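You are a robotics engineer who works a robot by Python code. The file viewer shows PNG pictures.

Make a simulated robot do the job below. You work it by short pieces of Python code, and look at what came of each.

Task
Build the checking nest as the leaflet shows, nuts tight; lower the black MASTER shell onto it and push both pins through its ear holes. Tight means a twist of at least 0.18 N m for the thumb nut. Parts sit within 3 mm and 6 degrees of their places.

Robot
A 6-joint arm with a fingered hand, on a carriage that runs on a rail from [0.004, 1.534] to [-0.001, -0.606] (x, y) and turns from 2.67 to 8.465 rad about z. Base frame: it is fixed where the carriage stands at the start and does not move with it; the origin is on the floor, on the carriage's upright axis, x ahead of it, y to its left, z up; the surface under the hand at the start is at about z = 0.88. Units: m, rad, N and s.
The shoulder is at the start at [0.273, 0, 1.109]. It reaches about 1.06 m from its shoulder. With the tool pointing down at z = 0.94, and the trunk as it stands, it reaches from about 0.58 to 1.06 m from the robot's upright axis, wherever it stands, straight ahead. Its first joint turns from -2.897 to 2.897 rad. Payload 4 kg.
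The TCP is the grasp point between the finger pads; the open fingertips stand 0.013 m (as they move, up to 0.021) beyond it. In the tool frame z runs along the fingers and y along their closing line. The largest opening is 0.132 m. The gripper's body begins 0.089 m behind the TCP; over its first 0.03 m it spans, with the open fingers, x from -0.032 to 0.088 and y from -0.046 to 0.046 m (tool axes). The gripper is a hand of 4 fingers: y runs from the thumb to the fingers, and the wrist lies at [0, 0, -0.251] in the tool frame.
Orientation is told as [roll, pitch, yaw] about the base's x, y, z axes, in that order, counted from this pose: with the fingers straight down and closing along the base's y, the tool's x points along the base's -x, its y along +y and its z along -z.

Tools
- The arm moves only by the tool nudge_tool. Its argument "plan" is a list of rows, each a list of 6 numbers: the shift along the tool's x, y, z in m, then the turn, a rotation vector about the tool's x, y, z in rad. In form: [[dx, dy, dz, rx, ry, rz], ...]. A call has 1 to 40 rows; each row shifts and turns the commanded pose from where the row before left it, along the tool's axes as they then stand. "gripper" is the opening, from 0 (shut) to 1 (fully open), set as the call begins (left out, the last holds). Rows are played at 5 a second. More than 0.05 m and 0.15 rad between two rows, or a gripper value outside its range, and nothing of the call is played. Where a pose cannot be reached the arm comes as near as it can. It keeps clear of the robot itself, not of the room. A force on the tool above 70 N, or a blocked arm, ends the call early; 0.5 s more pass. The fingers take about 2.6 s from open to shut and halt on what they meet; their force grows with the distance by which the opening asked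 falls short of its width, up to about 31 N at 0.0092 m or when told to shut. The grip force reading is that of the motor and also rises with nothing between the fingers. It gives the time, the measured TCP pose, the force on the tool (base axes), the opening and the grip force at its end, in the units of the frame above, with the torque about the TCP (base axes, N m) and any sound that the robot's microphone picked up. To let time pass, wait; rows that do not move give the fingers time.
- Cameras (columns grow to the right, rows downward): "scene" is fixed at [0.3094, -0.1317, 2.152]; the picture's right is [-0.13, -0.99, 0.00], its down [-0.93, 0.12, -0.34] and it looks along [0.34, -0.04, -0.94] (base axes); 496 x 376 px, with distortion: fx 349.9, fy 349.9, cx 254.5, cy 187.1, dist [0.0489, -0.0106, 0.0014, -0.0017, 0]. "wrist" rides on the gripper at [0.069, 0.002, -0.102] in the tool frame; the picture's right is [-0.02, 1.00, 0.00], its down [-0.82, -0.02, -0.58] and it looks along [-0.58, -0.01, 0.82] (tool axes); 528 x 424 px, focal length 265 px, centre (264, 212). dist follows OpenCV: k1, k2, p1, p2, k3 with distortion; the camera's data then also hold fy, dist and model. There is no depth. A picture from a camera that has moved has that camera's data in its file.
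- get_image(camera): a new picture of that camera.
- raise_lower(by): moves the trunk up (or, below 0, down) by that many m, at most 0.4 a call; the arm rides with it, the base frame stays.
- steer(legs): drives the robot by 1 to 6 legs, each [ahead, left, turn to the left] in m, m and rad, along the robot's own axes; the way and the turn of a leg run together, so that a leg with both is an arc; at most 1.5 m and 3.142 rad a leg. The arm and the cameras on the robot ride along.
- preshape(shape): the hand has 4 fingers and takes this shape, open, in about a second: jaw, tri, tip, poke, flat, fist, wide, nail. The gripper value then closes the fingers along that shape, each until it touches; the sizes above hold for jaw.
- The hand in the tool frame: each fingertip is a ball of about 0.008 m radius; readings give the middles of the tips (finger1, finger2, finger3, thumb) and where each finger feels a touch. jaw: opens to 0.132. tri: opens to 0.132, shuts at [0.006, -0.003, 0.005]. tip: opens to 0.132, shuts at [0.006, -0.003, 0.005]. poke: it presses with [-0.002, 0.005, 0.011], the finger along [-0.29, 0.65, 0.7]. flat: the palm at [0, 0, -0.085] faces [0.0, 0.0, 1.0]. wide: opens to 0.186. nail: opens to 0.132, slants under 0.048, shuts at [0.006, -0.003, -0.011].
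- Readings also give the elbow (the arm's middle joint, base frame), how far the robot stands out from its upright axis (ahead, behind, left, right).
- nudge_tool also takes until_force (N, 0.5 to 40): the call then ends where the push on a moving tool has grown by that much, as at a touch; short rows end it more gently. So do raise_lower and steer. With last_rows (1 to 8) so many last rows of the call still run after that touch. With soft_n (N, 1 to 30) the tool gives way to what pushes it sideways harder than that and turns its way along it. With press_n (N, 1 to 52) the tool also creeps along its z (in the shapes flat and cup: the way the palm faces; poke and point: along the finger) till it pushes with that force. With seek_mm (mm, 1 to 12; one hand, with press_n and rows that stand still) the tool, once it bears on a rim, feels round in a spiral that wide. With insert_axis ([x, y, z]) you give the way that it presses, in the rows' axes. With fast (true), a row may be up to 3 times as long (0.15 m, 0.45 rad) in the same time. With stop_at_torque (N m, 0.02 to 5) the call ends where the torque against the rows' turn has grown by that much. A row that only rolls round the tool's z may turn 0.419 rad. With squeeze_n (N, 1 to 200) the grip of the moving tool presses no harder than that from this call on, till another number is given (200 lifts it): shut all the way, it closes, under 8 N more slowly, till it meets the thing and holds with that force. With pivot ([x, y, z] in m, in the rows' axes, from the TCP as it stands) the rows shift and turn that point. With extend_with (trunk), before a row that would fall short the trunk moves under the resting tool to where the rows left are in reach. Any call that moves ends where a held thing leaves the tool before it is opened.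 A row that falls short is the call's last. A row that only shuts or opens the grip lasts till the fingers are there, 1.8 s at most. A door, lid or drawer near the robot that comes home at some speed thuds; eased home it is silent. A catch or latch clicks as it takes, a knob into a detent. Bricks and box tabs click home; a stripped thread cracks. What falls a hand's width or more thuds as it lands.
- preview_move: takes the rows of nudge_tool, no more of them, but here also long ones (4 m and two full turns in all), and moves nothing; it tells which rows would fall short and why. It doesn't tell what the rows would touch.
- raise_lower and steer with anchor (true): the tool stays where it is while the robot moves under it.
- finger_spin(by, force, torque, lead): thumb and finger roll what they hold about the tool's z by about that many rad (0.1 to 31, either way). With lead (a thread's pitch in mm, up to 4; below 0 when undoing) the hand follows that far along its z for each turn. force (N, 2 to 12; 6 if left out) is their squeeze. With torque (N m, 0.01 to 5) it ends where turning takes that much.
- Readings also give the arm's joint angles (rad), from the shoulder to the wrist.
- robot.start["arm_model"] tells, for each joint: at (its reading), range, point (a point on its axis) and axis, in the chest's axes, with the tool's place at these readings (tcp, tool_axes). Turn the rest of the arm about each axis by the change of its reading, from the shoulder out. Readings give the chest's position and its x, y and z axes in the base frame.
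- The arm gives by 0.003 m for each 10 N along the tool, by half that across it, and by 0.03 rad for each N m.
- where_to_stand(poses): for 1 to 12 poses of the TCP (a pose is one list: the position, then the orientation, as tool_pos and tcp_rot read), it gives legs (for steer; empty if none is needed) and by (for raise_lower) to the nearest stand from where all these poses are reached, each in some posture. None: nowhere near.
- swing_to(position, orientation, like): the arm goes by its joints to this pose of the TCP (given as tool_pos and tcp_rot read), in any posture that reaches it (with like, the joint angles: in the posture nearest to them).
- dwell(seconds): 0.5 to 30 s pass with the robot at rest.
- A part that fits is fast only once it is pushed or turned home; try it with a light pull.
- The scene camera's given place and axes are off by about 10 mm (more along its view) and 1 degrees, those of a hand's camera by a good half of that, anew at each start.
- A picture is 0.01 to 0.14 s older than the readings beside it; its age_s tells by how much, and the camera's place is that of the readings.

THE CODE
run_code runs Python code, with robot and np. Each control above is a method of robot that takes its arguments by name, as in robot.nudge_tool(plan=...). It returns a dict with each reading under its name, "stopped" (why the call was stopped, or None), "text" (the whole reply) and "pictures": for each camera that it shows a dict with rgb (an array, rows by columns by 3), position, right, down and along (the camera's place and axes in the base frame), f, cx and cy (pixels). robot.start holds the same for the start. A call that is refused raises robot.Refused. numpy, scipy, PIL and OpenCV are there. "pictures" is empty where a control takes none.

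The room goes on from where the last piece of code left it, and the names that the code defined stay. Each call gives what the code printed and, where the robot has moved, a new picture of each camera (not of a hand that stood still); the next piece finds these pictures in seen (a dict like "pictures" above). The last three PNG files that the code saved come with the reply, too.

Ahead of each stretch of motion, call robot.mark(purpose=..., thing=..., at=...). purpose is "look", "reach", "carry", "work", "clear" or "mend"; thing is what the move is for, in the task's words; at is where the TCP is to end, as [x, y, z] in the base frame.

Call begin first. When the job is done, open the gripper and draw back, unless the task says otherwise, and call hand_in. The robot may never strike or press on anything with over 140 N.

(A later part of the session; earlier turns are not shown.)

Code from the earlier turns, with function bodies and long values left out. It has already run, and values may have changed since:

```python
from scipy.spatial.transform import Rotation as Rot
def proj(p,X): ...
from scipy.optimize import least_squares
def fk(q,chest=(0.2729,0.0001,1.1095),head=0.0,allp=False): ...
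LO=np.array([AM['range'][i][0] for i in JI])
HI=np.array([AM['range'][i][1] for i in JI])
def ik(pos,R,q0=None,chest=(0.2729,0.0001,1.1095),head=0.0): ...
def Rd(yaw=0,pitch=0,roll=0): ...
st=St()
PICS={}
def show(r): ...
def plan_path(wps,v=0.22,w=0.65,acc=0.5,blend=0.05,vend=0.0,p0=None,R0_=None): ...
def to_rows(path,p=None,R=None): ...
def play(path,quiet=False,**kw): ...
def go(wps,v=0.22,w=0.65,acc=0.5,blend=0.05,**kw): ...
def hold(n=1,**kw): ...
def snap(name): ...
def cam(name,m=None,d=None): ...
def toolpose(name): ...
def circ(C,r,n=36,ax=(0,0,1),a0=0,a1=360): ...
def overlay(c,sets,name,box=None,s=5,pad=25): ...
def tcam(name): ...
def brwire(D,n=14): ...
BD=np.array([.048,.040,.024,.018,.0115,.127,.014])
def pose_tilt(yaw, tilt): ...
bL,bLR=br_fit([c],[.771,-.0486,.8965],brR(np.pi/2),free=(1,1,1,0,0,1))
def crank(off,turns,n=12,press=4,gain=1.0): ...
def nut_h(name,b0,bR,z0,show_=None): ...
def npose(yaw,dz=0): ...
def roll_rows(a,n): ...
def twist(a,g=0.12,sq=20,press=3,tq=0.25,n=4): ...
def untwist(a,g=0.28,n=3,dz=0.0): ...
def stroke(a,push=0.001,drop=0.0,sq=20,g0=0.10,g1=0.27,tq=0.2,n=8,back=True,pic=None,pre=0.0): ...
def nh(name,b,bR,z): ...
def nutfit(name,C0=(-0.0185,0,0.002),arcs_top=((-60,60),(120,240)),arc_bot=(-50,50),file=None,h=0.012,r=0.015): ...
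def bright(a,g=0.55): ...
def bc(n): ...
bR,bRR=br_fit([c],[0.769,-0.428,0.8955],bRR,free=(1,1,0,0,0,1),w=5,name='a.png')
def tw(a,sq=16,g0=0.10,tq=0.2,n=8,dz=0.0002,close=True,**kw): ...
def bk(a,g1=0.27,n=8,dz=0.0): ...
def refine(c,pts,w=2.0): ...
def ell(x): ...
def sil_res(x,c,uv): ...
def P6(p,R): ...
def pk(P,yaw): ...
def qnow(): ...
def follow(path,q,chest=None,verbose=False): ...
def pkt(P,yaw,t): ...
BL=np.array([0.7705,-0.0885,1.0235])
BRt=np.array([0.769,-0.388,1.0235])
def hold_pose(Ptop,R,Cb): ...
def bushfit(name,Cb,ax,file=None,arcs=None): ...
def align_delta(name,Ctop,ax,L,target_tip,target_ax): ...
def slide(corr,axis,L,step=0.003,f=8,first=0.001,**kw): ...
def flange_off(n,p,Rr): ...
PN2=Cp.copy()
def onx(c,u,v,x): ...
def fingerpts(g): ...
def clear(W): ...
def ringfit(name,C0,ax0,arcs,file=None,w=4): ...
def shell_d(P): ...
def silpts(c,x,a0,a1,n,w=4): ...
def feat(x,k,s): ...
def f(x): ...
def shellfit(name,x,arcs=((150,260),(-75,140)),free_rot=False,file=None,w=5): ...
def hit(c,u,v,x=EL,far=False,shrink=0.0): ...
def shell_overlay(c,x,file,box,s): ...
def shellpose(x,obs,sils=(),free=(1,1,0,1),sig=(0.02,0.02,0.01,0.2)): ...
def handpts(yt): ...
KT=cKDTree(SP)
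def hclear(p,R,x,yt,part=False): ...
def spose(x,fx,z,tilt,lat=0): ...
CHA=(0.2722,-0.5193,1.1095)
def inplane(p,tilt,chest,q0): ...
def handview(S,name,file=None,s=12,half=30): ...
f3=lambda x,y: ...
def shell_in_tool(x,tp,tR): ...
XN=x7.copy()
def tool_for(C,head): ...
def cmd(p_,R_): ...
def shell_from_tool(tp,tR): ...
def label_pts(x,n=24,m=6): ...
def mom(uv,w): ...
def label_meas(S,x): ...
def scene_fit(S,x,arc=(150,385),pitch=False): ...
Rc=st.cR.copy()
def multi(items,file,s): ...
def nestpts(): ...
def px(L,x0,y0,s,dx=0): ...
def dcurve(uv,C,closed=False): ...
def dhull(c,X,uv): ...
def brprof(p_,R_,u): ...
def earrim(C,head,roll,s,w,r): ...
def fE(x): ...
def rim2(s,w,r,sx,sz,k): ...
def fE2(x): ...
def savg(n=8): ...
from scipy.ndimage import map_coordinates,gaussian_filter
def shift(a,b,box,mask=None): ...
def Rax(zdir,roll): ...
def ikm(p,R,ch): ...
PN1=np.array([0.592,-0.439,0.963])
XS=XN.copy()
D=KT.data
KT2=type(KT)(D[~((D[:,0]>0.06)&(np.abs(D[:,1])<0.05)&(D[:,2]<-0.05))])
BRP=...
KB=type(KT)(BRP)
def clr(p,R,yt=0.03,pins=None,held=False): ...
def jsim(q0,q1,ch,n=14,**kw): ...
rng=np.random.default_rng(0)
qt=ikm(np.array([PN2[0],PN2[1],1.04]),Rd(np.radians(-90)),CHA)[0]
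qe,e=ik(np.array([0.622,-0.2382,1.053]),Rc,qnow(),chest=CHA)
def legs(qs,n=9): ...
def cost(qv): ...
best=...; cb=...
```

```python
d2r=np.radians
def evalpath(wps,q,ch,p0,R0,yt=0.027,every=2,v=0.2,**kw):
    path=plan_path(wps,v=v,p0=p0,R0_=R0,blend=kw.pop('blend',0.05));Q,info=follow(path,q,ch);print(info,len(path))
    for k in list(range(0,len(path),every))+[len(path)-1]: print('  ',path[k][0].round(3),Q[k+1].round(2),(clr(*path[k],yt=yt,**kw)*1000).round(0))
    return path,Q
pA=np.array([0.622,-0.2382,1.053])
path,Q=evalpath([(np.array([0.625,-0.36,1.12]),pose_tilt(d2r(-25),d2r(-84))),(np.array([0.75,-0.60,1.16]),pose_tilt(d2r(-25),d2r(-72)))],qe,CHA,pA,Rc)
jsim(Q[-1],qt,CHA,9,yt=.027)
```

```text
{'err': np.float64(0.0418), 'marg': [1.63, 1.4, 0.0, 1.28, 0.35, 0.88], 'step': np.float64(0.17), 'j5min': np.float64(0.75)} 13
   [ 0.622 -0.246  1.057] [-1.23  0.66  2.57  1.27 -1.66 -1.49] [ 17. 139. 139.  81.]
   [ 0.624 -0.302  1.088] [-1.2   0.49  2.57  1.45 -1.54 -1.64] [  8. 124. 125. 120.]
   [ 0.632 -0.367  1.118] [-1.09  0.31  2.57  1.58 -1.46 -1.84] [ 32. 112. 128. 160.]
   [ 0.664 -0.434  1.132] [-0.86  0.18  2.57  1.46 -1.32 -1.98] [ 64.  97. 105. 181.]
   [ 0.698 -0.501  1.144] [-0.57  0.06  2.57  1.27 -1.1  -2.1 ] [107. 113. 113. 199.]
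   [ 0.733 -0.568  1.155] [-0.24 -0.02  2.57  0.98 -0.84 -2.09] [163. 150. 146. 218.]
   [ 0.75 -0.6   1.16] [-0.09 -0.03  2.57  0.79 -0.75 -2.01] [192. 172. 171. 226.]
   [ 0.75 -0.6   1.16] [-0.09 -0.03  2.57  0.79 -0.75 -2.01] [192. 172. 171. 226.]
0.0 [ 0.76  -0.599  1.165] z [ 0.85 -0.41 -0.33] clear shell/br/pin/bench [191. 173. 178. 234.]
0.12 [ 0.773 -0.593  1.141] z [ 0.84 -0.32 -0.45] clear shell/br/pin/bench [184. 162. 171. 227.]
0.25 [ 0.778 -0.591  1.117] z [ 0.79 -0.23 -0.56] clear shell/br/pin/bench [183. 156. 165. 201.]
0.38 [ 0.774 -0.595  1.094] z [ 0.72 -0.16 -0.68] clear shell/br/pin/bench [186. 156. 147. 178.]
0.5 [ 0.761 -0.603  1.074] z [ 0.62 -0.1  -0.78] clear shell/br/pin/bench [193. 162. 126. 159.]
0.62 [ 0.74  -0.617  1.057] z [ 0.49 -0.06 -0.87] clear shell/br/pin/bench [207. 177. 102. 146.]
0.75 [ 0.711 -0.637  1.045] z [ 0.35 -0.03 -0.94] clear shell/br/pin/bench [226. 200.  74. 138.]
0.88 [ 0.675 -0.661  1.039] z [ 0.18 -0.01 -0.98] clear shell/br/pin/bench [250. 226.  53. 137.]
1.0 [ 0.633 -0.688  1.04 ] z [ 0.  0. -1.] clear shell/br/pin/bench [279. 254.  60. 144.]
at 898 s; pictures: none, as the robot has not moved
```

```python
wps=[(np.array([0.632,-0.36,1.135]),pose_tilt(d2r(-35),d2r(-82))),(np.array([0.69,-0.50,1.16]),pose_tilt(d2r(-42),d2r(-76))),(np.array([0.775,-0.61,1.15]),pose_tilt(d2r(-35),d2r(-66)))]
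path,Q=evalpath(wps,qe,CHA,pA,Rc,every=1)
jsim(Q[-1],qt,CHA,7,yt=.027)
```

```text
{'err': np.float64(0.0), 'marg': [1.63, 1.4, 0.0, 1.15, 0.35, 0.81], 'step': np.float64(0.15), 'j5min': np.float64(0.76)} 15
   [ 0.622 -0.244  1.057] [-1.23  0.66  2.56  1.27 -1.66 -1.49] [ 18. 140. 141.  80.]
   [ 0.624 -0.261  1.068] [-1.23  0.6   2.56  1.35 -1.61 -1.54] [  6. 133. 137.  94.]
   [ 0.626 -0.284  1.084] [-1.21  0.52  2.55  1.45 -1.56 -1.63] [  1. 127. 134. 115.]
   [ 0.628 -0.307  1.1  ] [-1.19  0.44  2.53  1.55 -1.52 -1.73] [  6. 126. 133. 135.]
   [ 0.63  -0.331  1.115] [-1.15  0.37  2.5   1.64 -1.5  -1.83] [ 12. 122. 137. 155.]
   [ 0.634 -0.357  1.129] [-1.1   0.31  2.47  1.72 -1.49 -1.92] [ 23. 115. 142. 173.]
   [ 0.644 -0.387  1.139] [-1.02  0.25  2.49  1.71 -1.46 -1.97] [ 37. 111. 146. 187.]
   [ 0.657 -0.421  1.146] [-0.92  0.2   2.52  1.66 -1.41 -2.  ] [ 52. 107. 133. 197.]
   [ 0.672 -0.456  1.152] [-0.81  0.15  2.53  1.61 -1.35 -2.04] [ 71. 111. 127. 206.]
   [ 0.688 -0.489  1.156] [-0.69  0.11  2.53  1.55 -1.29 -2.08] [ 94. 117. 128. 213.]
   [ 0.707 -0.521  1.157] [-0.55  0.07  2.54  1.45 -1.18 -2.13] [114. 126. 134. 219.]
   [ 0.73  -0.552  1.155] [-0.41  0.05  2.53  1.33 -1.04 -2.16] [133. 135. 142. 223.]
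   [ 0.753 -0.582  1.153] [-0.26  0.04  2.5   1.22 -0.89 -2.18] [154. 150. 158. 226.]
   [ 0.769 -0.603  1.151] [-0.16  0.05  2.47  1.14 -0.79 -2.19] [172. 164. 173. 229.]
   [ 0.775 -0.61   1.15 ] [-0.13  0.05  2.45  1.12 -0.76 -2.19] [178. 168. 178. 229.]
   [ 0.775 -0.61   1.15 ] [-0.13  0.05  2.45  1.12 -0.76 -2.19] [178. 168. 178. 229.]
0.0 [ 0.775 -0.61   1.15 ] z [ 0.75 -0.52 -0.41] clear shell/br/pin/bench [178. 168. 178. 229.]
0.17 [ 0.799 -0.597  1.128] z [ 0.78 -0.35 -0.52] clear shell/br/pin/bench [174. 148. 179. 214.]
0.33 [ 0.803 -0.591  1.104] z [ 0.74 -0.2  -0.64] clear shell/br/pin/bench [170. 144. 169. 187.]
0.5 [ 0.787 -0.596  1.079] z [ 0.64 -0.09 -0.77] clear shell/br/pin/bench [179. 154. 146. 164.]
0.67 [ 0.752 -0.614  1.056] z [ 0.47 -0.01 -0.88] clear shell/br/pin/bench [201. 176. 111. 146.]
0.83 [ 0.699 -0.646  1.042] z [ 0.25  0.01 -0.97] clear shell/br/pin/bench [235. 211.  62. 138.]
1.0 [ 0.633 -0.688  1.04 ] z [ 0.  0. -1.] clear shell/br/pin/bench [279. 254.  60. 144.]
at 898 s; pictures: none, as the robot has not moved
```

```python
wps=[(np.array([0.715,-0.2382,1.051]),Rc),(np.array([0.625,-0.2382,1.053]),Rc),(np.array([0.608,-0.29,1.062]),pose_tilt(d2r(-24),d2r(-90))),(np.array([0.628,-0.38,1.13]),pose_tilt(d2r(-42),d2r(-82))),(np.array([0.695,-0.50,1.16]),pose_tilt(d2r(-44),d2r(-76))),(np.array([0.775,-0.61,1.15]),pose_tilt(d2r(-35),d2r(-66)))]
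path,Q=evalpath(wps,qnow(),CHA,st.cp,st.cR,every=1,v=0.15,blend=0.02)
print(robot.preview_move(plan=to_rows(path))['text'])
```

```text
{'err': np.float64(0.0), 'marg': [1.6, 1.34, 0.02, 1.04, 0.33, 0.81], 'step': np.float64(0.15), 'j5min': np.float64(0.76)} 22
   [ 0.728 -0.238  1.045] [-0.94  0.72  2.42  0.95 -1.64 -1.57] [ 11.  82. 146.  67.]
   [ 0.703 -0.238  1.051] [-1.    0.69  2.47  1.01 -1.65 -1.56] [ 12.  93. 149.  74.]
   [ 0.674 -0.238  1.052] [-1.08  0.69  2.51  1.09 -1.67 -1.53] [ 12. 108. 145.  74.]
   [ 0.644 -0.238  1.053] [-1.17  0.69  2.54  1.18 -1.68 -1.49] [ 13. 126. 142.  75.]
   [ 0.624 -0.244  1.054] [-1.23  0.67  2.55  1.29 -1.66 -1.49] [ 18. 138. 140.  77.]
   [ 0.618 -0.259  1.057] [-1.26  0.65  2.52  1.43 -1.62 -1.54] [ 17. 138. 135.  82.]
   [ 0.613 -0.275  1.059] [-1.26  0.63  2.48  1.57 -1.59 -1.6 ] [ 17. 139. 127.  87.]
   [ 0.61  -0.292  1.065] [-1.25  0.6   2.45  1.68 -1.58 -1.66] [ 16. 140. 121.  95.]
   [ 0.613 -0.315  1.081] [-1.21  0.53  2.45  1.72 -1.56 -1.72] [ 16. 129. 117. 115.]
   [ 0.619 -0.338  1.098] [-1.17  0.45  2.45  1.76 -1.54 -1.8 ] [ 23. 118. 119. 136.]
   [ 0.624 -0.361  1.116] [-1.11  0.38  2.45  1.8  -1.53 -1.88] [ 28. 114. 127. 158.]
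   [ 0.631 -0.385  1.13 ] [-1.05  0.32  2.44  1.82 -1.52 -1.95] [ 37. 113. 137. 176.]
   [ 0.644 -0.409  1.137] [-0.97  0.27  2.47  1.77 -1.47 -1.98] [ 45. 108. 135. 186.]
   [ 0.658 -0.435  1.144] [-0.89  0.22  2.49  1.71 -1.43 -2.01] [ 56. 106. 128. 195.]
   [ 0.673 -0.46   1.15 ] [-0.8   0.18  2.5   1.65 -1.38 -2.05] [ 71. 109. 125. 204.]
   [ 0.687 -0.485  1.156] [-0.71  0.14  2.5   1.6  -1.32 -2.09] [ 89. 115. 128. 212.]
   [ 0.702 -0.509  1.159] [-0.61  0.1   2.51  1.53 -1.24 -2.12] [103. 122. 133. 218.]
   [ 0.719 -0.533  1.157] [-0.5   0.07  2.51  1.43 -1.14 -2.15] [117. 127. 137. 221.]
   [ 0.736 -0.557  1.155] [-0.38  0.06  2.51  1.33 -1.02 -2.17] [133. 136. 145. 224.]
   [ 0.754 -0.581  1.153] [-0.27  0.05  2.49  1.24 -0.9  -2.19] [152. 149. 157. 226.]
   [ 0.769 -0.602  1.151] [-0.17  0.05  2.47  1.15 -0.79 -2.19] [171. 163. 172. 228.]
   [ 0.775 -0.61   1.15 ] [-0.13  0.05  2.45  1.12 -0.76 -2.19] [178. 168. 178. 229.]
   [ 0.775 -0.61   1.15 ] [-0.13  0.05  2.45  1.12 -0.76 -2.19] [178. 168. 178. 229.]
would fall short: row 8, 9, 10, 11, 12, 13, 14, 15, 16, 17 (row 8: the arm would meet the robot's body; short by 0.015 m and 0.105 rad; another posture of the arm reaches the last pose; with extend_with the robot looks for a place from which the rows are in reach)
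fingertips at the last pose, as now bent (base frame): [[0.792, -0.58, 1.132], [0.804, -0.589, 1.165], [0.765, -0.647, 1.165], [0.751, -0.639, 1.132]]
at 898 s; pictures: scene, wrist
```

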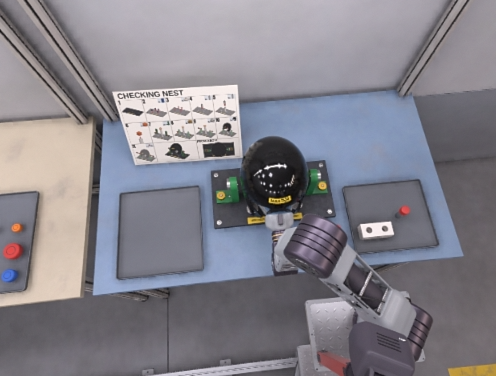

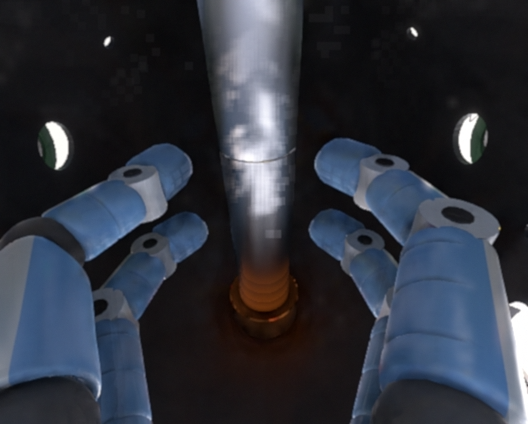

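```python
ex=[(np.array([0.715,-0.2382,1.051]),Rc),(np.array([0.627,-0.2382,1.053]),Rc)]
PT=lambda y,t:pose_tilt(d2r(y),d2r(t))
cands={
'a':[(np.array([0.612,-0.25,1.09]),PT(-10,-85)),(np.array([0.62,-0.29,1.18]),PT(-10,-72)),(np.array([0.68,-0.40,1.24]),PT(-10,-68))],
'b':[(np.array([0.612,-0.27,1.06]),PT(-14,-86)),(np.array([0.62,-0.35,1.12]),PT(-20,-62)),(np.array([0.69,-0.47,1.16]),PT(-15,-58))],
'c':[(np.array([0.61,-0.26,1.06]),PT(-10,-80)),(np.array([0.615,-0.32,1.09]),PT(-10,-55)),(np.array([0.66,-0.42,1.13]),PT(-10,-48))],
}
for k,w in cands.items():
    print(k);path,Q=evalpath(ex+w,qnow(),CHA,st.cp,st.cR,every=2,v=0.15,blend=0.02)
    print(robot.preview_move(plan=to_rows(path))['text'].split('\n')[0]);jsim(Q[-1],qt,CHA,7,yt=.027)
```

```text
a
{'err': np.float64(0.0), 'marg': [1.59, 1.17, 0.01, 1.28, 0.33, 0.39], 'step': np.float64(0.16), 'j5min': np.float64(0.82)} 15
   [ 0.728 -0.238  1.045] [-0.94  0.72  2.42  0.95 -1.64 -1.57] [ 11.  82. 146.  67.]
   [ 0.672 -0.238  1.052] [-1.08  0.69  2.51  1.09 -1.67 -1.52] [ 12. 109. 145.  75.]
   [ 0.623 -0.242  1.063] [-1.24  0.61  2.55  1.29 -1.61 -1.55] [ 12. 142. 148.  90.]
   [ 0.614 -0.258  1.109] [-1.26  0.34  2.53  1.48 -1.41 -1.84] [ 14. 156. 171. 154.]
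   [ 0.619 -0.283  1.164] [-1.2   0.06  2.52  1.55 -1.24 -2.15] [ 30. 171. 202. 225.]
   [ 0.638 -0.323  1.198] [-1.06 -0.11  2.53  1.56 -1.1  -2.35] [ 46. 174. 218. 267.]
   [ 0.664 -0.37   1.224] [-0.87 -0.24  2.53  1.52 -0.94 -2.51] [ 72. 176. 227. 296.]
   [ 0.68 -0.4   1.24] [-0.73 -0.3   2.51  1.51 -0.82 -2.61] [ 94. 182. 235. 315.]
   [ 0.68 -0.4   1.24] [-0.73 -0.3   2.51  1.51 -0.82 -2.61] [ 94. 182. 235. 315.]
would fall short: row 6, 7, 8, 9, 10, 11, 12, 13, 14, 15 (row 6: the arm would meet the robot's body; short by 0.023 m and 0.122 rad; another posture of the arm reaches the last pose; with extend_with the robot looks for a place from which the rows are in reach)
0.0 [ 0.68 -0.4   1.24] z [ 0.91 -0.16 -0.37] clear shell/br/pin/bench [ 94. 182. 235. 315.]
0.17 [ 0.731 -0.392  1.232] z [ 0.92 -0.03 -0.4 ] clear shell/br/pin/bench [ 73. 157. 234. 313.]
0.33 [ 0.766 -0.406  1.205] z [ 0.87  0.06 -0.49] clear shell/br/pin/bench [ 64. 124. 228. 286.]
0.5 [ 0.779 -0.445  1.161] z [ 0.76  0.11 -0.64] clear shell/br/pin/bench [ 77.  95. 210. 242.]
0.67 [ 0.763 -0.511  1.111] z [ 0.58  0.1  -0.81] clear shell/br/pin/bench [126.  98. 180. 197.]
0.83 [ 0.714 -0.595  1.066] z [ 0.32  0.05 -0.95] clear shell/br/pin/bench [200. 164. 106. 161.]
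1.0 [ 0.633 -0.688  1.04 ] z [ 0.  0. -1.] clear shell/br/pin/bench [279. 254.  60. 144.]
b
{'err': np.float64(0.0117), 'marg': [1.6, 1.24, 0.0, 1.17, 0.33, 0.41], 'step': np.float64(0.19), 'j5min': np.float64(0.6)} 16
   [ 0.728 -0.238  1.045] [-0.94  0.72  2.42  0.95 -1.64 -1.57] [ 11.  82. 146.  67.]
   [ 0.674 -0.238  1.052] [-1.08  0.69  2.51  1.09 -1.67 -1.53] [ 12. 107. 145.  74.]
   [ 0.625 -0.244  1.054] [-1.23  0.66  2.55  1.28 -1.64 -1.5 ] [ 17. 138. 140.  79.]
   [ 0.613 -0.275  1.064] [-1.26  0.52  2.52  1.52 -1.47 -1.67] [ 13. 140. 131. 104.]
   [ 0.617 -0.321  1.098] [-1.16  0.2   2.57  1.61 -1.22 -1.96] [ 19. 137. 127. 167.]
   [ 0.63  -0.368  1.126] [-0.98 -0.03  2.57  1.69 -1.03 -2.28] [ 42. 126. 136. 215.]
   [ 0.659 -0.416  1.142] [-0.75 -0.14  2.57  1.61 -0.85 -2.45] [ 65. 113. 152. 233.]
   [ 0.685 -0.462  1.157] [-0.5  -0.21  2.57  1.51 -0.64 -2.58] [ 96. 116. 169. 248.]
   [ 0.69 -0.47  1.16] [-0.46 -0.22  2.57  1.48 -0.6  -2.59] [102. 118. 171. 251.]
would fall short: row 6, 7, 8, 9, 10, 11, 12, 13, 14, 15, 16 (row 6: the arm would meet the robot's body; short by 0.005 m and 0.035 rad; the last pose is in reach with the trunk moved by -0.05 m; with extend_with the robot looks for a place from which the rows are in reach)
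0.0 [ 0.693 -0.468  1.163] z [ 0.81 -0.22 -0.54] clear shell/br/pin/bench [100. 118. 176. 254.]
0.17 [ 0.734 -0.46   1.159] z [ 0.82 -0.09 -0.57] clear shell/br/pin/bench [ 85. 103. 179. 244.]
0.33 [ 0.757 -0.468  1.142] z [ 0.77  0.01 -0.64] clear shell/br/pin/bench [ 88.  92. 182. 225.]
0.5 [ 0.759 -0.496  1.115] z [ 0.66  0.08 -0.75] clear shell/br/pin/bench [110.  88. 176. 198.]
0.67 [ 0.74  -0.544  1.083] z [ 0.49  0.09 -0.86] clear shell/br/pin/bench [155. 114. 154. 171.]
0.83 [ 0.698 -0.61   1.055] z [ 0.27  0.06 -0.96] clear shell/br/pin/bench [214. 180.  84. 151.]
1.0 [ 0.633 -0.688  1.04 ] z [ 0.  0. -1.] clear shell/br/pin/bench [279. 254.  60. 144.]
c
{'err': np.float64(0.0089), 'marg': [1.6, 1.24, 0.0, 1.1, 0.33, 0.19], 'step': np.float64(0.2), 'j5min': np.float64(0.54)} 15
   [ 0.728 -0.238  1.045] [-0.94  0.72  2.42  0.95 -1.64 -1.57] [ 11.  82. 146.  67.]
   [ 0.673 -0.238  1.052] [-1.08  0.69  2.51  1.09 -1.67 -1.53] [ 12. 108. 145.  74.]
   [ 0.624 -0.243  1.054] [-1.23  0.64  2.56  1.27 -1.61 -1.51] [ 18. 140. 142.  82.]
   [ 0.611 -0.263  1.062] [-1.26  0.45  2.55  1.46 -1.36 -1.72] [ 17. 146. 139. 113.]
   [ 0.613 -0.297  1.079] [-1.15  0.17  2.57  1.55 -1.07 -2.03] [  9. 135. 127. 161.]
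   [ 0.623 -0.338  1.097] [-0.96 -0.04  2.57  1.68 -0.83 -2.38] [ 21. 126. 119. 189.]
   [ 0.646 -0.389  1.117] [-0.73 -0.16  2.57  1.73 -0.66 -2.64] [ 47. 113. 128. 209.]
   [ 0.66 -0.42  1.13] [-0.57 -0.22  2.57  1.77 -0.54 -2.81] [ 69. 110. 142. 222.]
   [ 0.66 -0.42  1.13] [-0.57 -0.22  2.57  1.77 -0.54 -2.81] [ 69. 110. 142. 222.]
would fall short: row 6, 7, 8, 9, 10, 11, 12, 13, 14, 15 (row 6: the arm would meet the robot's body; short by 0.008 m and 0.087 rad; another posture of the arm reaches the last pose; with extend_with the robot looks for a place from which the rows are in reach)
0.0 [ 0.66 -0.42  1.13] z [ 0.73 -0.13 -0.67] clear shell/br/pin/bench [ 69. 110. 142. 222.]
0.17 [ 0.712 -0.415  1.14 ] z [ 0.77 -0.01 -0.64] clear shell/br/pin/bench [ 46.  88. 166. 226.]
0.33 [ 0.744 -0.427  1.134] z [ 0.74  0.09 -0.67] clear shell/br/pin/bench [ 49.  74. 172. 217.]
0.5 [ 0.755 -0.461  1.113] z [ 0.65  0.15 -0.75] clear shell/br/pin/bench [ 76.  69. 163. 197.]
0.67 [ 0.74  -0.517  1.084] z [ 0.49  0.15 -0.86] clear shell/br/pin/bench [129.  90. 151. 172.]
0.83 [ 0.7   -0.595  1.056] z [ 0.27  0.09 -0.96] clear shell/br/pin/bench [204. 165.  92. 152.]
1.0 [ 0.633 -0.688  1.04 ] z [ 0.  0. -1.] clear shell/br/pin/bench [279. 254.  60. 144.]
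at 898 s; pictures: scene, wrist
```

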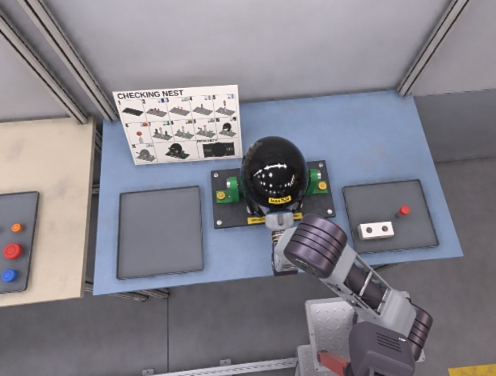

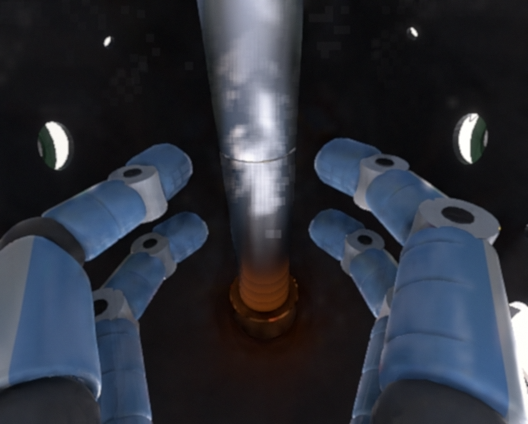

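```python
from scipy.interpolate import PchipInterpolator,CubicSpline
qe,e=ik(np.array([0.627,-0.2382,1.053]),Rc,qnow(),chest=CHA)
def spl(x,n=14):
    Qs=np.r_[[qe],x.reshape(3,6)];return CubicSpline([0,0.2,0.55,1],Qs,bc_type='natural')(np.linspace(0,1,n))
def resid(x):
    Q=spl(x);Q2=np.r_[Q,np.linspace(Q[-1],qt,7)[1:]];PR=[fk(q,CHA) for q in Q2]
    st_=np.concatenate([np.r_[PR[i+1][0]-PR[i][0],0.12*Rot.from_matrix(PR[i][1].T@PR[i+1][1]).as_rotvec(),0.05*(Q2[i+1]-Q2[i])] for i in range(len(PR)-1)])
    cm=np.array([clr(*pr,yt=.027) for pr in PR[1:]]);need=np.full(cm.shape,0.04);need[:6,0]=[0.016,0.017,0.018,0.02,0.025,0.03]
    return np.r_[st_,10*np.maximum(need-cm,0).ravel(),3*np.maximum(Q2[1:,2]+0.3*Q2[1:,3]-2.925,0),3*np.maximum(Q2[1:,2]-2.545,0),np.maximum(Q[:,4]+0.65,0),np.maximum(-1.9-Q[:,4],0)]
x0=np.array([[-1.25,0.6,2.42,1.65,-1.65,-1.66],[-0.9,0.3,2.38,1.75,-1.55,-2.0],[-0.45,0.1,2.42,1.4,-1.0,-2.1]]).ravel()
so=least_squares(resid,x0,max_nfev=25,diff_step=1e-3);xq=so.x;Qs=spl(xq)
for q in Qs: p,R=fk(q,CHA);print(p.round(3),R[:,2].round(2),q.round(2),(clr(p,R,yt=.027)*1000).round(0))
jsim(Qs[-1],qt,CHA,7,yt=.027)
```

```text
[ 0.627 -0.238  1.053] [ 1.   -0.01  0.07] [-1.22  0.68  2.56  1.23 -1.68 -1.48] [ 18. 139. 142.  76.]
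[ 0.624 -0.261  1.054] [ 0.98 -0.18  0.1 ] [-1.24  0.71  2.5   1.42 -1.68 -1.51] [ 17. 131. 131.  73.]
[ 0.617 -0.284  1.055] [ 0.93 -0.35  0.12] [-1.24  0.72  2.44  1.6  -1.69 -1.56] [ 18. 131. 118.  74.]
[ 0.61  -0.31   1.061] [ 0.85 -0.51  0.1 ] [-1.22  0.7   2.4   1.76 -1.68 -1.62] [ 20. 127. 106.  80.]
[ 0.607 -0.337  1.071] [ 0.75 -0.66  0.06] [-1.17  0.65  2.36  1.88 -1.67 -1.7 ] [ 27. 115.  96.  95.]
[ 0.61  -0.366  1.081] [ 0.64 -0.77 -0.03] [-1.1   0.57  2.33  1.97 -1.64 -1.79] [ 32. 107.  93. 114.]
[ 0.619 -0.396  1.091] [ 0.54 -0.83 -0.12] [-1.    0.49  2.32  2.02 -1.59 -1.87] [ 32. 101.  97. 135.]
[ 0.636 -0.426  1.099] [ 0.48 -0.85 -0.22] [-0.9   0.41  2.32  2.01 -1.51 -1.93] [ 40.  91. 103. 155.]
[ 0.659 -0.456  1.102] [ 0.46 -0.83 -0.31] [-0.79  0.33  2.34  1.96 -1.41 -1.95] [ 41.  81. 110. 169.]
[ 0.685 -0.486  1.103] [ 0.49 -0.78 -0.38] [-0.67  0.27  2.36  1.86 -1.29 -1.93] [ 51.  79. 108. 179.]
[ 0.711 -0.514  1.1  ] [ 0.55 -0.72 -0.43] [-0.55  0.22  2.4   1.72 -1.14 -1.89] [ 70.  85. 110. 184.]
[ 0.73  -0.54   1.094] [ 0.61 -0.64 -0.47] [-0.43  0.18  2.44  1.56 -0.99 -1.83] [ 91.  92. 112. 177.]
[ 0.738 -0.56   1.082] [ 0.65 -0.54 -0.53] [-0.31  0.14  2.49  1.37 -0.82 -1.75] [115. 101. 111. 165.]
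[ 0.732 -0.577  1.064] [ 0.67 -0.44 -0.6 ] [-0.18  0.1   2.55  1.18 -0.64 -1.67] [141. 122. 105. 147.]
0.0 [ 0.732 -0.577  1.064] z [ 0.67 -0.44 -0.6 ] clear shell/br/pin/bench [141. 122. 105. 147.]
0.17 [ 0.759 -0.563  1.055] z [ 0.68 -0.27 -0.68] clear shell/br/pin/bench [129. 107. 123. 138.]
0.33 [ 0.767 -0.56   1.047] z [ 0.64 -0.13 -0.75] clear shell/br/pin/bench [132. 111. 134. 131.]
0.5 [ 0.758 -0.57   1.04 ] z [ 0.55 -0.03 -0.84] clear shell/br/pin/bench [151. 130. 119. 127.]
0.67 [ 0.732 -0.596  1.033] z [ 0.4   0.03 -0.91] clear shell/br/pin/bench [183. 160.  89. 125.]
0.83 [ 0.689 -0.636  1.032] z [ 0.22  0.03 -0.98] clear shell/br/pin/bench [226. 201.  52. 130.]
1.0 [ 0.633 -0.688  1.04 ] z [ 0.  0. -1.] clear shell/br/pin/bench [279. 254.  60. 144.]
at 898 s; pictures: none, as the robot has not moved
```

```python
wps=ex+[fk(q,CHA) for q in Qs[1:12]]
wps=[(np.array(a),b) for a,b in wps]
path=plan_path(wps,v=0.17,w=0.68,blend=0.012)
pv=robot.preview_move(plan=to_rows(path))['text'];print(len(path),pv)
jsim(Qs[11],qt,CHA,7,yt=.027)
if 'fall short' not in pv.split('\n')[0] or 'no row' in pv or 'none' in pv.split('\n')[0]:
    robot.mark(purpose='clear',thing='MASTER shell',at=[0.73,-0.54,1.094])
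    r=play(path,gripper=0.25);print(qnow())
```

```text
19 every row is in reach
fingertips at the last pose, as now bent (base frame): [[0.758, -0.515, 1.087], [0.761, -0.535, 1.117], [0.706, -0.573, 1.096], [0.702, -0.553, 1.066]]
0.0 [ 0.73  -0.54   1.094] z [ 0.61 -0.64 -0.47] clear shell/br/pin/bench [ 91.  92. 112. 177.]
0.17 [ 0.784 -0.529  1.083] z [ 0.71 -0.43 -0.56] clear shell/br/pin/bench [ 75.  65. 144. 164.]
0.33 [ 0.811 -0.525  1.074] z [ 0.73 -0.23 -0.65] clear shell/br/pin/bench [ 81.  69. 166. 155.]
0.5 [ 0.808 -0.537  1.062] z [ 0.66 -0.07 -0.75] clear shell/br/pin/bench [107.  91. 174. 146.]
0.67 [ 0.776 -0.568  1.047] z [ 0.51  0.03 -0.86] clear shell/br/pin/bench [150. 129. 135. 136.]
0.83 [ 0.717 -0.62   1.036] z [ 0.28  0.04 -0.96] clear shell/br/pin/bench [208. 184.  74. 132.]
1.0 [ 0.633 -0.688  1.04 ] z [ 0.  0. -1.] clear shell/br/pin/bench [279. 254.  60. 144.]
t 901.9 pos [0.7297, -0.5422, 1.0934] rot [0.556, -0.979, -1.457] F [0.5, -0.8, -0.8] T [0.03, 0.04, -0.01] w 0.0461 gf 0.0 stop None
    joints allow a turn about the tool's z of: [4.712, -1.047]
[-0.438  0.18   2.443  1.557 -0.986 -1.827]
at 902 s; pictures: scene, wrist
```

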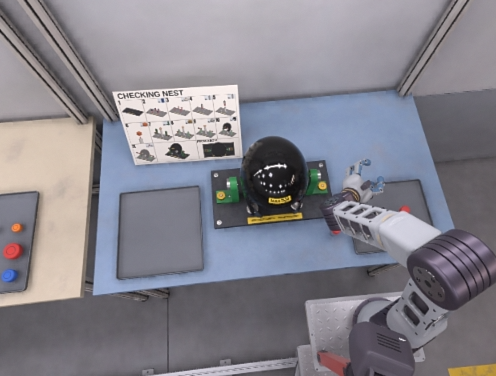

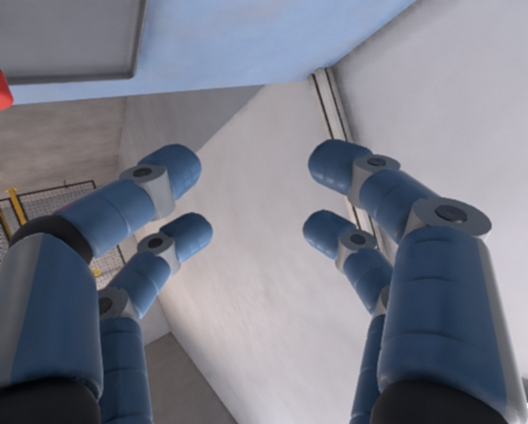

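```python
robot.mark(purpose='reach',thing='pin',at=[0.633,-0.688,1.05])
Rp2=Rd(d2r(-90))
r=robot.swing_to(position=[0.6332,-0.6876,1.05],orientation=[0,0,-np.pi/2],like=[0.436,0.127,0,2.183,0,0.832,-0.436]);st.last=r;show(r)
st.cp=np.array([0.6332,-0.6876,1.05]);st.cR=Rp2.copy()
snap('p1');print(toolpose('p1'),qnow())
multi([(bc('p1'),(200,70,330,200))],'a.png',8)
```

```text
t 905.6 pos [0.633, -0.6866, 1.0507] rot [0.004, 0.006, -1.568] F [0.0, 0.0, 0.2] T [-0.02, 0.04, -0.01] w 0.0461 gf 0.0 stop None
(array([ 0.6337, -0.6882,  1.0504]), array([[-0.001 ,  1.    ,  0.0053],
       [ 1.    ,  0.001 ,  0.0045],
       [ 0.0045,  0.0053, -1.    ]])) [ 0.429  0.126  2.185  0.007  0.831 -0.445]
at 906 s; pictures: scene, wrist, a.png
```

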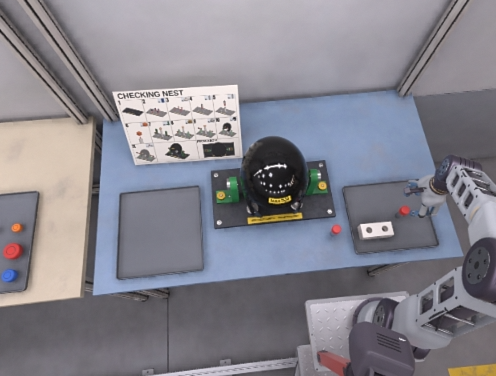

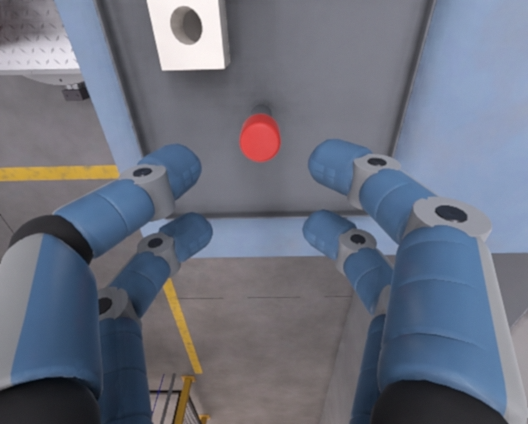

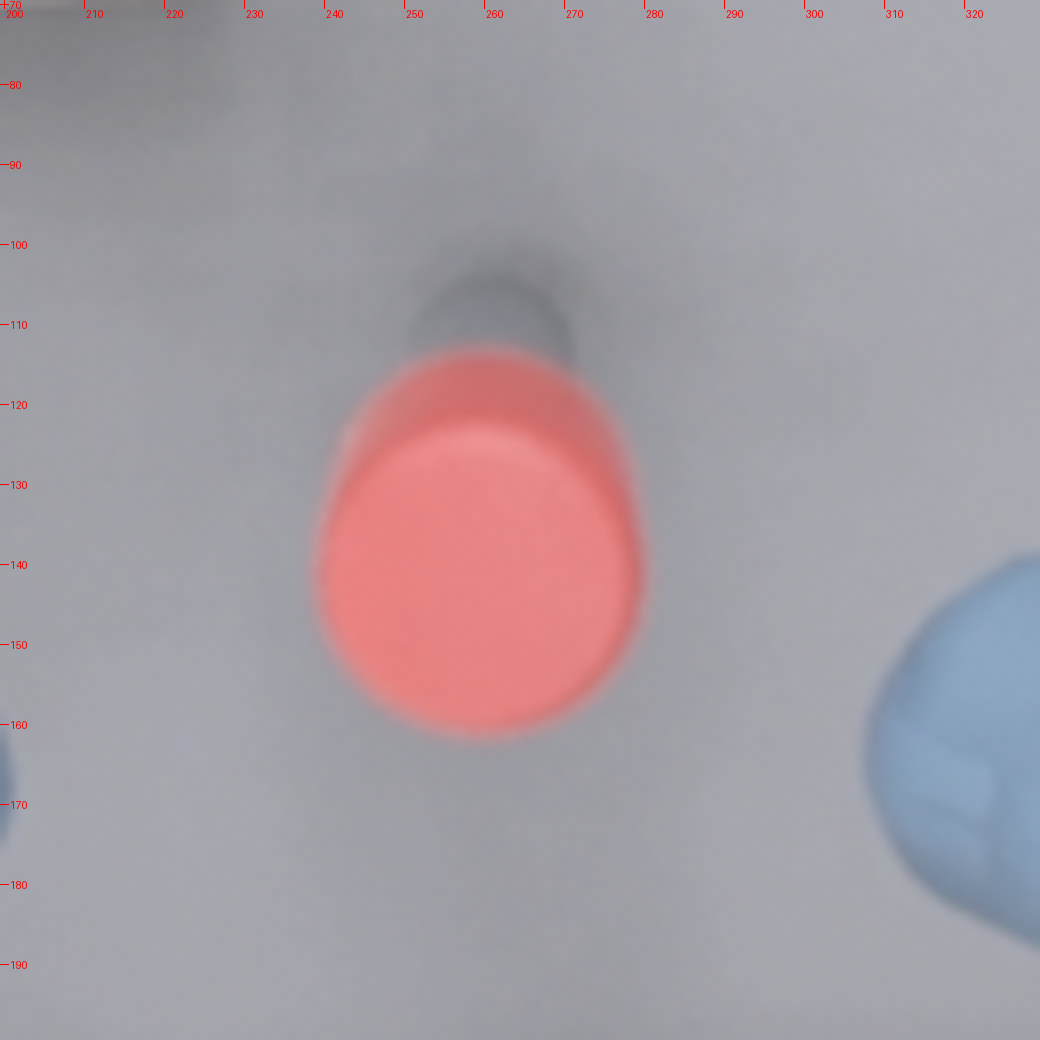

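```python
def redcontour(c,uv0,rad=45,thr=None):
    a=c['rgb'].astype(float);g=a[...,0]-0.5*(a[...,1]+a[...,2]);g=gaussian_filter(g,0.5)
    ins=np.median(g[int(uv0[1])-2:int(uv0[1])+3,int(uv0[0])-2:int(uv0[0])+3]);out=[]
    for t in np.radians(np.arange(0,360,6)):
        s=np.arange(0,rad,0.2);U=uv0[0]+s*np.cos(t);V=uv0[1]+s*np.sin(t);p=map_coordinates(g,[V,U],order=1,mode='nearest')
        k=np.argmax(p<0.25*ins)
        if k<16: continue
        hi=p[max(0,k-15)];lo=p[min(len(p)-1,k+12)];j=k-15+np.argmax(p[k-15:k+12]<(hi+lo)/2);out.append((U[j],V[j],lo))
    return np.array(out)
def headpts(T,ax,r=0.015,h=0.022,ch=0.001):
    return np.concatenate([circ(T+ax*z,rr,48,ax) for z,rr in((0,r-ch),(ch,r),(h-ch,r),(h,r-ch))])
c=cam('p1');E=redcontour(c,(259,140))
for zt in(0.962,0.965,0.968):
    so=least_squares(lambda x:dhull(c,headpts(np.r_[x[:2],zt],np.array([0,0,-1.]),x[2],x[3]),E[:,:2]),[PN2[0],PN2[1],.015,.022],x_scale=.001,loss='soft_l1',f_scale=.3);print(zt,so.x,np.std(so.fun).round(2))
# side views
best=[]
for k in PICS:
    try: c=cam(k)
    except Exception: continue
    for nm,P_ in(('1',PN1),('2',PN2)):
        d=np.r_[P_[:2],0.925]-c['position'];dist=np.linalg.norm(d)
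        if d@c['along']<0.05: continue
        uv=proj(c,np.array([[P_[0],P_[1],0.965],[P_[0],P_[1],0.882]]))
        if (uv>15).all() and (uv[:,0]<513).all() and (uv[:,1]<330).all():
            a=c['rgb'][int(uv[0,1]),int(uv[0,0])].astype(int)
            if a[0]>a[1]+40: best.append((np.linalg.norm(uv[0]-uv[1]),k,nm,uv.mean(0)))
best.sort(key=lambda t:-t[0]);print([(round(b[0]),b[1],b[2]) for b in best[:8]])
multi([(bc(k),(int(max(0,u[0]-60)),int(max(0,u[1]-60)),int(max(0,u[0]-60))+120,int(max(0,u[1]-60))+120)) for _,k,_,u in best[:3]],'a.png',5)
```

```text
0.962 [ 0.6346 -0.6916  0.0152  0.0238] 0.1
0.965 [ 0.6347 -0.6904  0.015   0.0234] 0.1
0.968 [ 0.6348 -0.6893  0.0147  0.0231] 0.1
[(56, 'o2', '1'), (51, 'o1', '1'), (50, 'x4', '2'), (34, 'z1', '2'), (30, 'p1', '2'), (28, 'x8', '2'), (28, 'x6', '2'), (20, 'y1', '2')]
at 906 s; pictures: a.png
```

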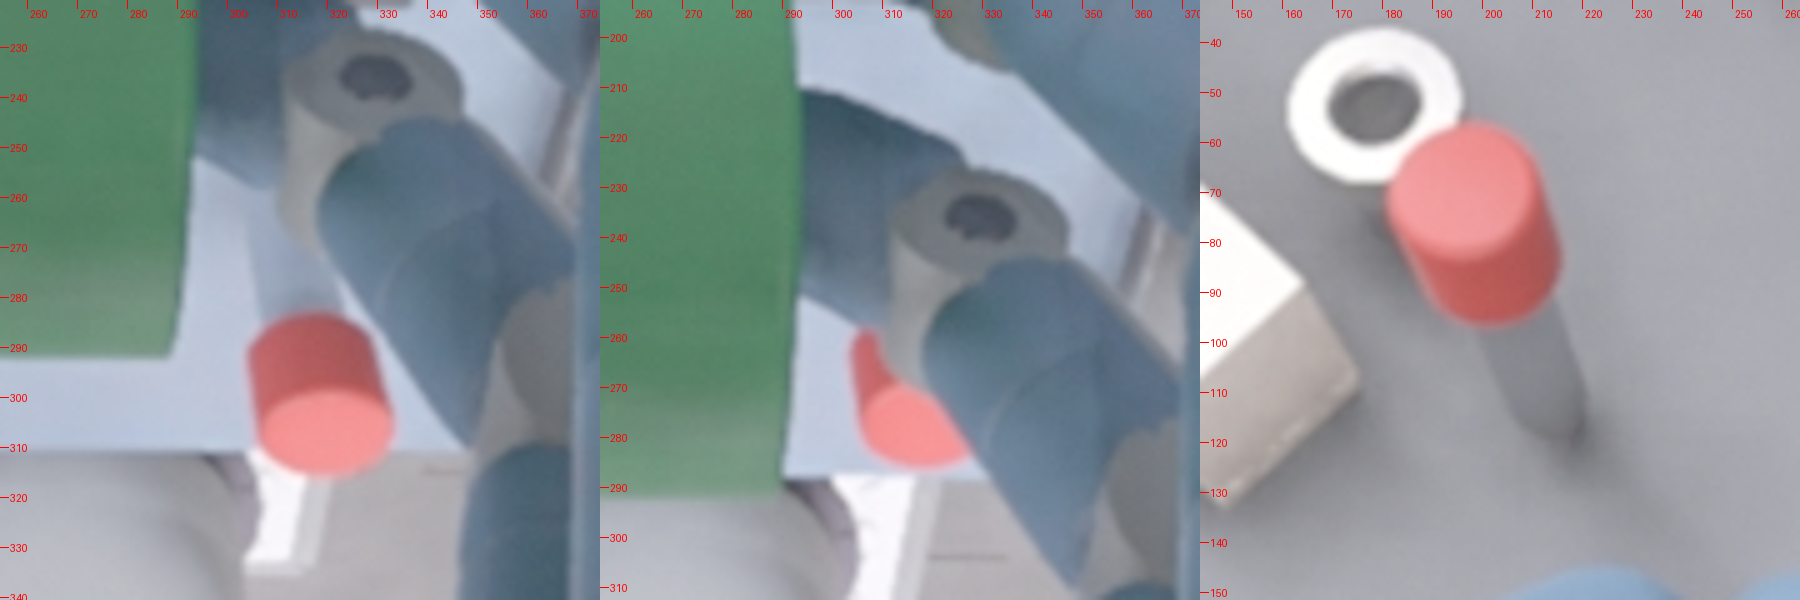

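```python
def headfit(name,T0,uv0=None,free_ax=False,ax0=(0,0,1.),mask=None,file=None,h=0.0235,zsig=0.02,rad=70):
    tc=tcam(name);uv0=proj(tc,T0)[0] if uv0 is None else uv0;E=redcontour(tc,uv0,rad)[:,:2]
    if mask is not None: E=E[mask(E)]
    ax0=np.array(ax0,float)
    def mk(x): a=ax0+[x[3],x[4],0];return x[:3],a/np.linalg.norm(a)
    so=least_squares(lambda x:np.r_[dhull(tc,headpts(*mk(x),h=h),E),x[3:]/(0.3 if free_ax else 1e-3),(x[2]-T0[2])/zsig],np.r_[T0,0,0],x_scale=[.001]*3+[.02]*2,loss='cauchy',f_scale=.3)
    T,a=mk(so.x);print(name,'head top in tool',T,'axis',a,'med',np.median(np.abs(so.fun)).round(2),len(E))
    if file: overlay(dict(tc,rgb=bright(tc['rgb'])),[headpts(T,a,h=h),circ(T+a*0.075,0.01,40,a)],file,s=8,pad=15)
    return T,a
T,a=headfit('p1',np.array([0,0,0.085]),(259,140))
tp,tR=toolpose('p1');print(tp+tR@T)
d=st.cR@np.array([T[0],T[1],0]);tgt=st.cp+d;tgt[2]=0.9605;print(tgt)
robot.mark(purpose='reach',thing='pin',at=[round(float(v),3) for v in tgt])
r=go([(np.r_[tgt[:2],1.01],st.cR),(tgt,st.cR)],v=0.12,blend=0.015)
snap('p2');T,a=headfit('p2',np.array([0,0,-0.004]),file='a.png')
```

```text
p1 head top in tool [-0.0028  0.0005  0.0858] axis [-0. -0.  1.] med 0.07 60
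[ 0.6346 -0.6906  0.9646]
[ 0.6337 -0.6904  0.9605]
t 907.2 pos [0.6329, -0.6917, 0.9611] rot [0.004, 0.005, -1.568] F [-0.1, -0.2, -0.1] T [-0.01, -0.01, -0.05] w 0.0461 gf 0.0 stop None
    joints allow a turn about the tool's z of: [3.316, -2.443]
p2 head top in tool [ 0.0013  0.0001 -0.0046] axis [-0. -0.  1.] med 0.09 60
a.png box (205, 115, 303, 249) s 8
at 907 s; pictures: scene, wrist, a.png
```

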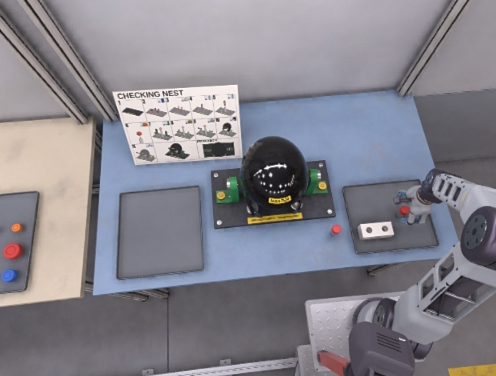

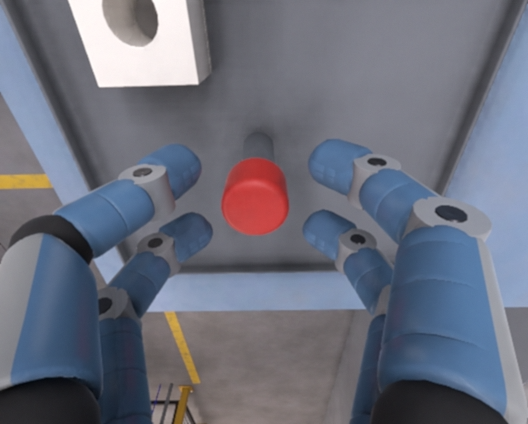

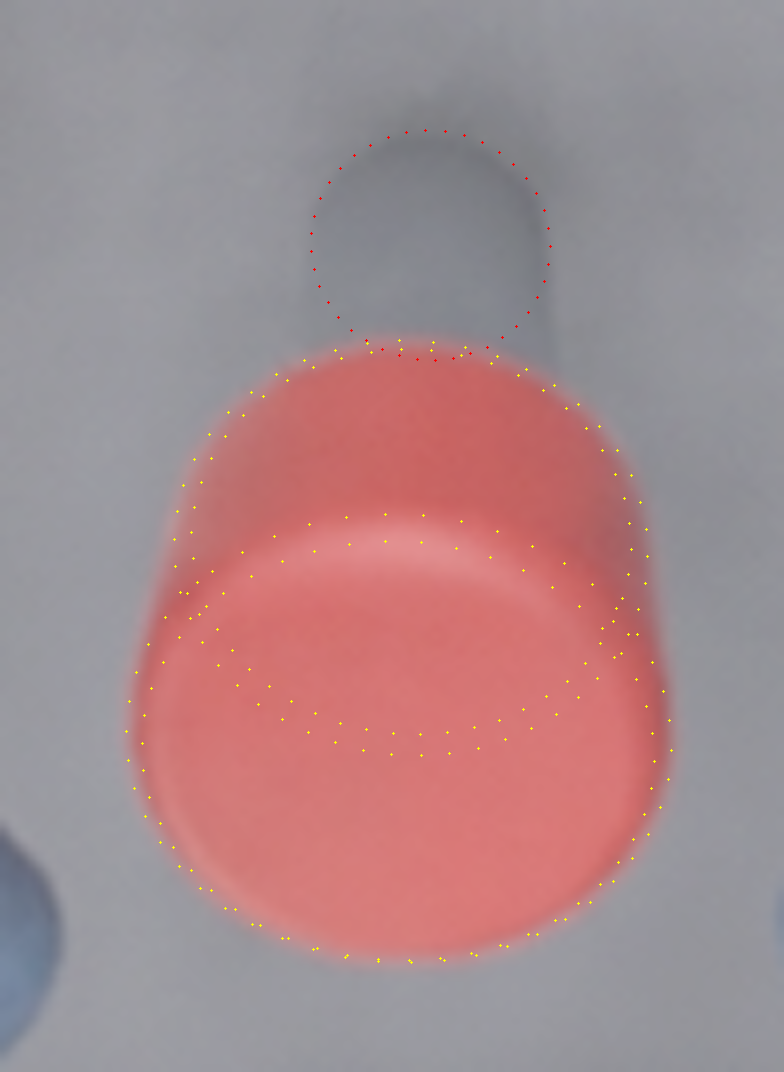

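```python
p0=st.cp+st.cR@np.array([0.0012,0.0001,0])
r=play([(p0,st.cR)]*6,gripper=0.0,squeeze_n=200)
print(r['fingertips'])
snap('p3');T,a=headfit('p3',np.array([0,0,-0.004]),file='a.png',free_ax=True,mask=lambda E:(E[:,1]>196))
```

```text
t 908.9 pos [0.6326, -0.6891, 0.9597] rot [0.004, 0.005, -1.568] F [-0.1, 0.5, 1.2] T [0.0, 0.02, 0.02] w 0.0043 gf 1.0 stop None
    mean force: [0.2, 0.16, -0.07]
    touch: [[0.0129, 0.0081, 0.0055], [-0.0129, 0.0079, 0.0059], [-0.0124, -0.0069, 0.0055], [0.0128, -0.0063, 0.005]]
    joints allow a turn about the tool's z of: [3.316, -2.443]
[[0.0181, 0.0123, 0.0056], [-0.0185, 0.0106, 0.0062], [-0.0181, -0.0109, 0.0058], [0.0192, -0.0103, 0.0058]]
p3 head top in tool [-0.0023  0.0009 -0.0044] axis [ 0.0105 -0.0224  0.9997] med 0.07 39
a.png box (207, 120, 304, 254) s 8
at 909 s; pictures: scene, wrist, a.png
```

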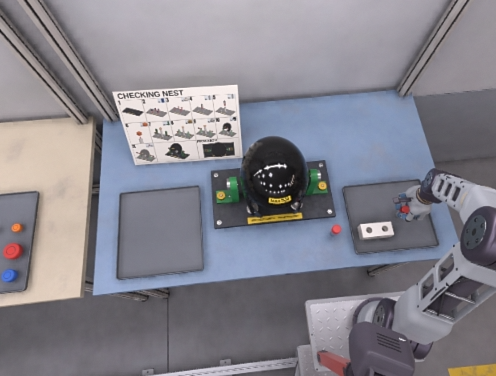

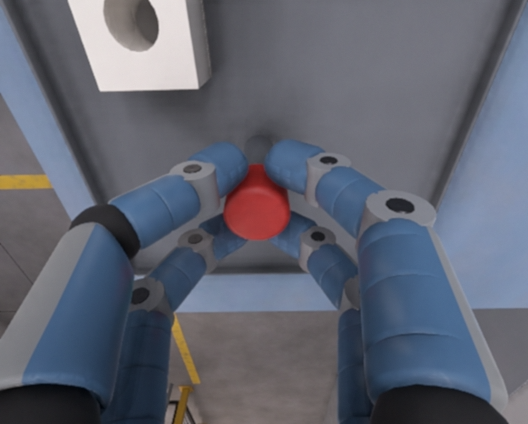

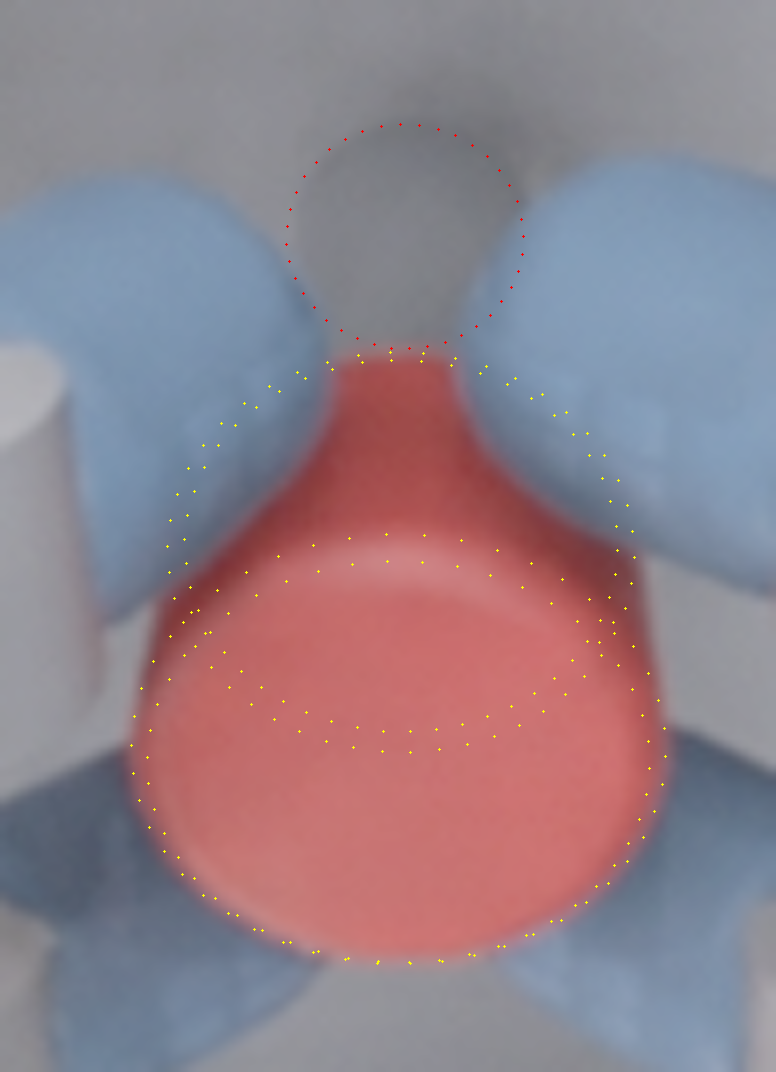

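```python
r=hold(3);print(r['fingertips'])
```

```text
t 909.6 pos [0.6326, -0.6891, 0.9593] rot [0.004, 0.005, -1.568] F [0.3, 0.1, 0.4] T [-0.03, 0.03, 0.01] w 0.0025 gf 21.8 stop None
    mean force: [0.07, -0.14, 0.29]
    touch: [[0.0159, 0.0036, 0.0038], [-0.016, 0.0013, 0.0033], [-0.0158, -0.0042, 0.0049], -]
    joints allow a turn about the tool's z of: [3.316, -2.443]
[[0.018, 0.0072, 0.0036], [-0.0183, 0.0037, 0.003], [-0.0178, -0.0067, 0.0051], [0.0203, -0.0031, 0.0016]]
at 910 s; pictures: scene, wrist
```

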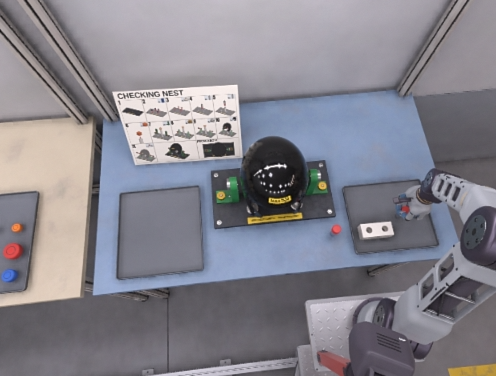

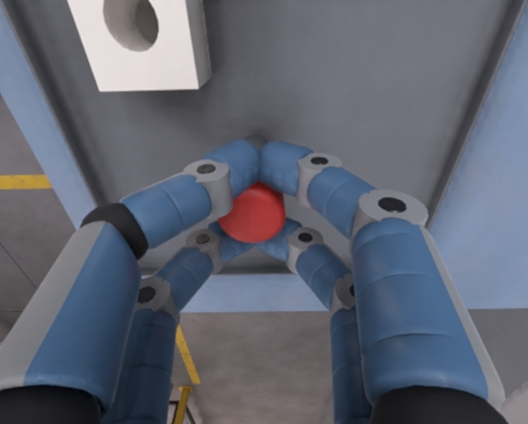

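```python
snap('p4')
multi([(bc('p3'),(200,115,315,255)),(bc('p4'),(200,115,315,255))],'a.png',7)
T,a=headfit('p4',np.array([0,0,-0.004]),uv0=(251,215),file='b.png',free_ax=True,mask=lambda E:(E[:,1]>214))
g=robot.get_image(camera='scene');multi([(g['pictures']['scene'],(375,180,450,240))],'c.png',12)
```

```text
p4 head top in tool [-0.0024 -0.0013 -0.006 ] axis [ 0.0138 -0.0387  0.9992] med 0.07 31
b.png box (202, 120, 300, 257) s 8
at 910 s; pictures: a.png, b.png, c.png
```

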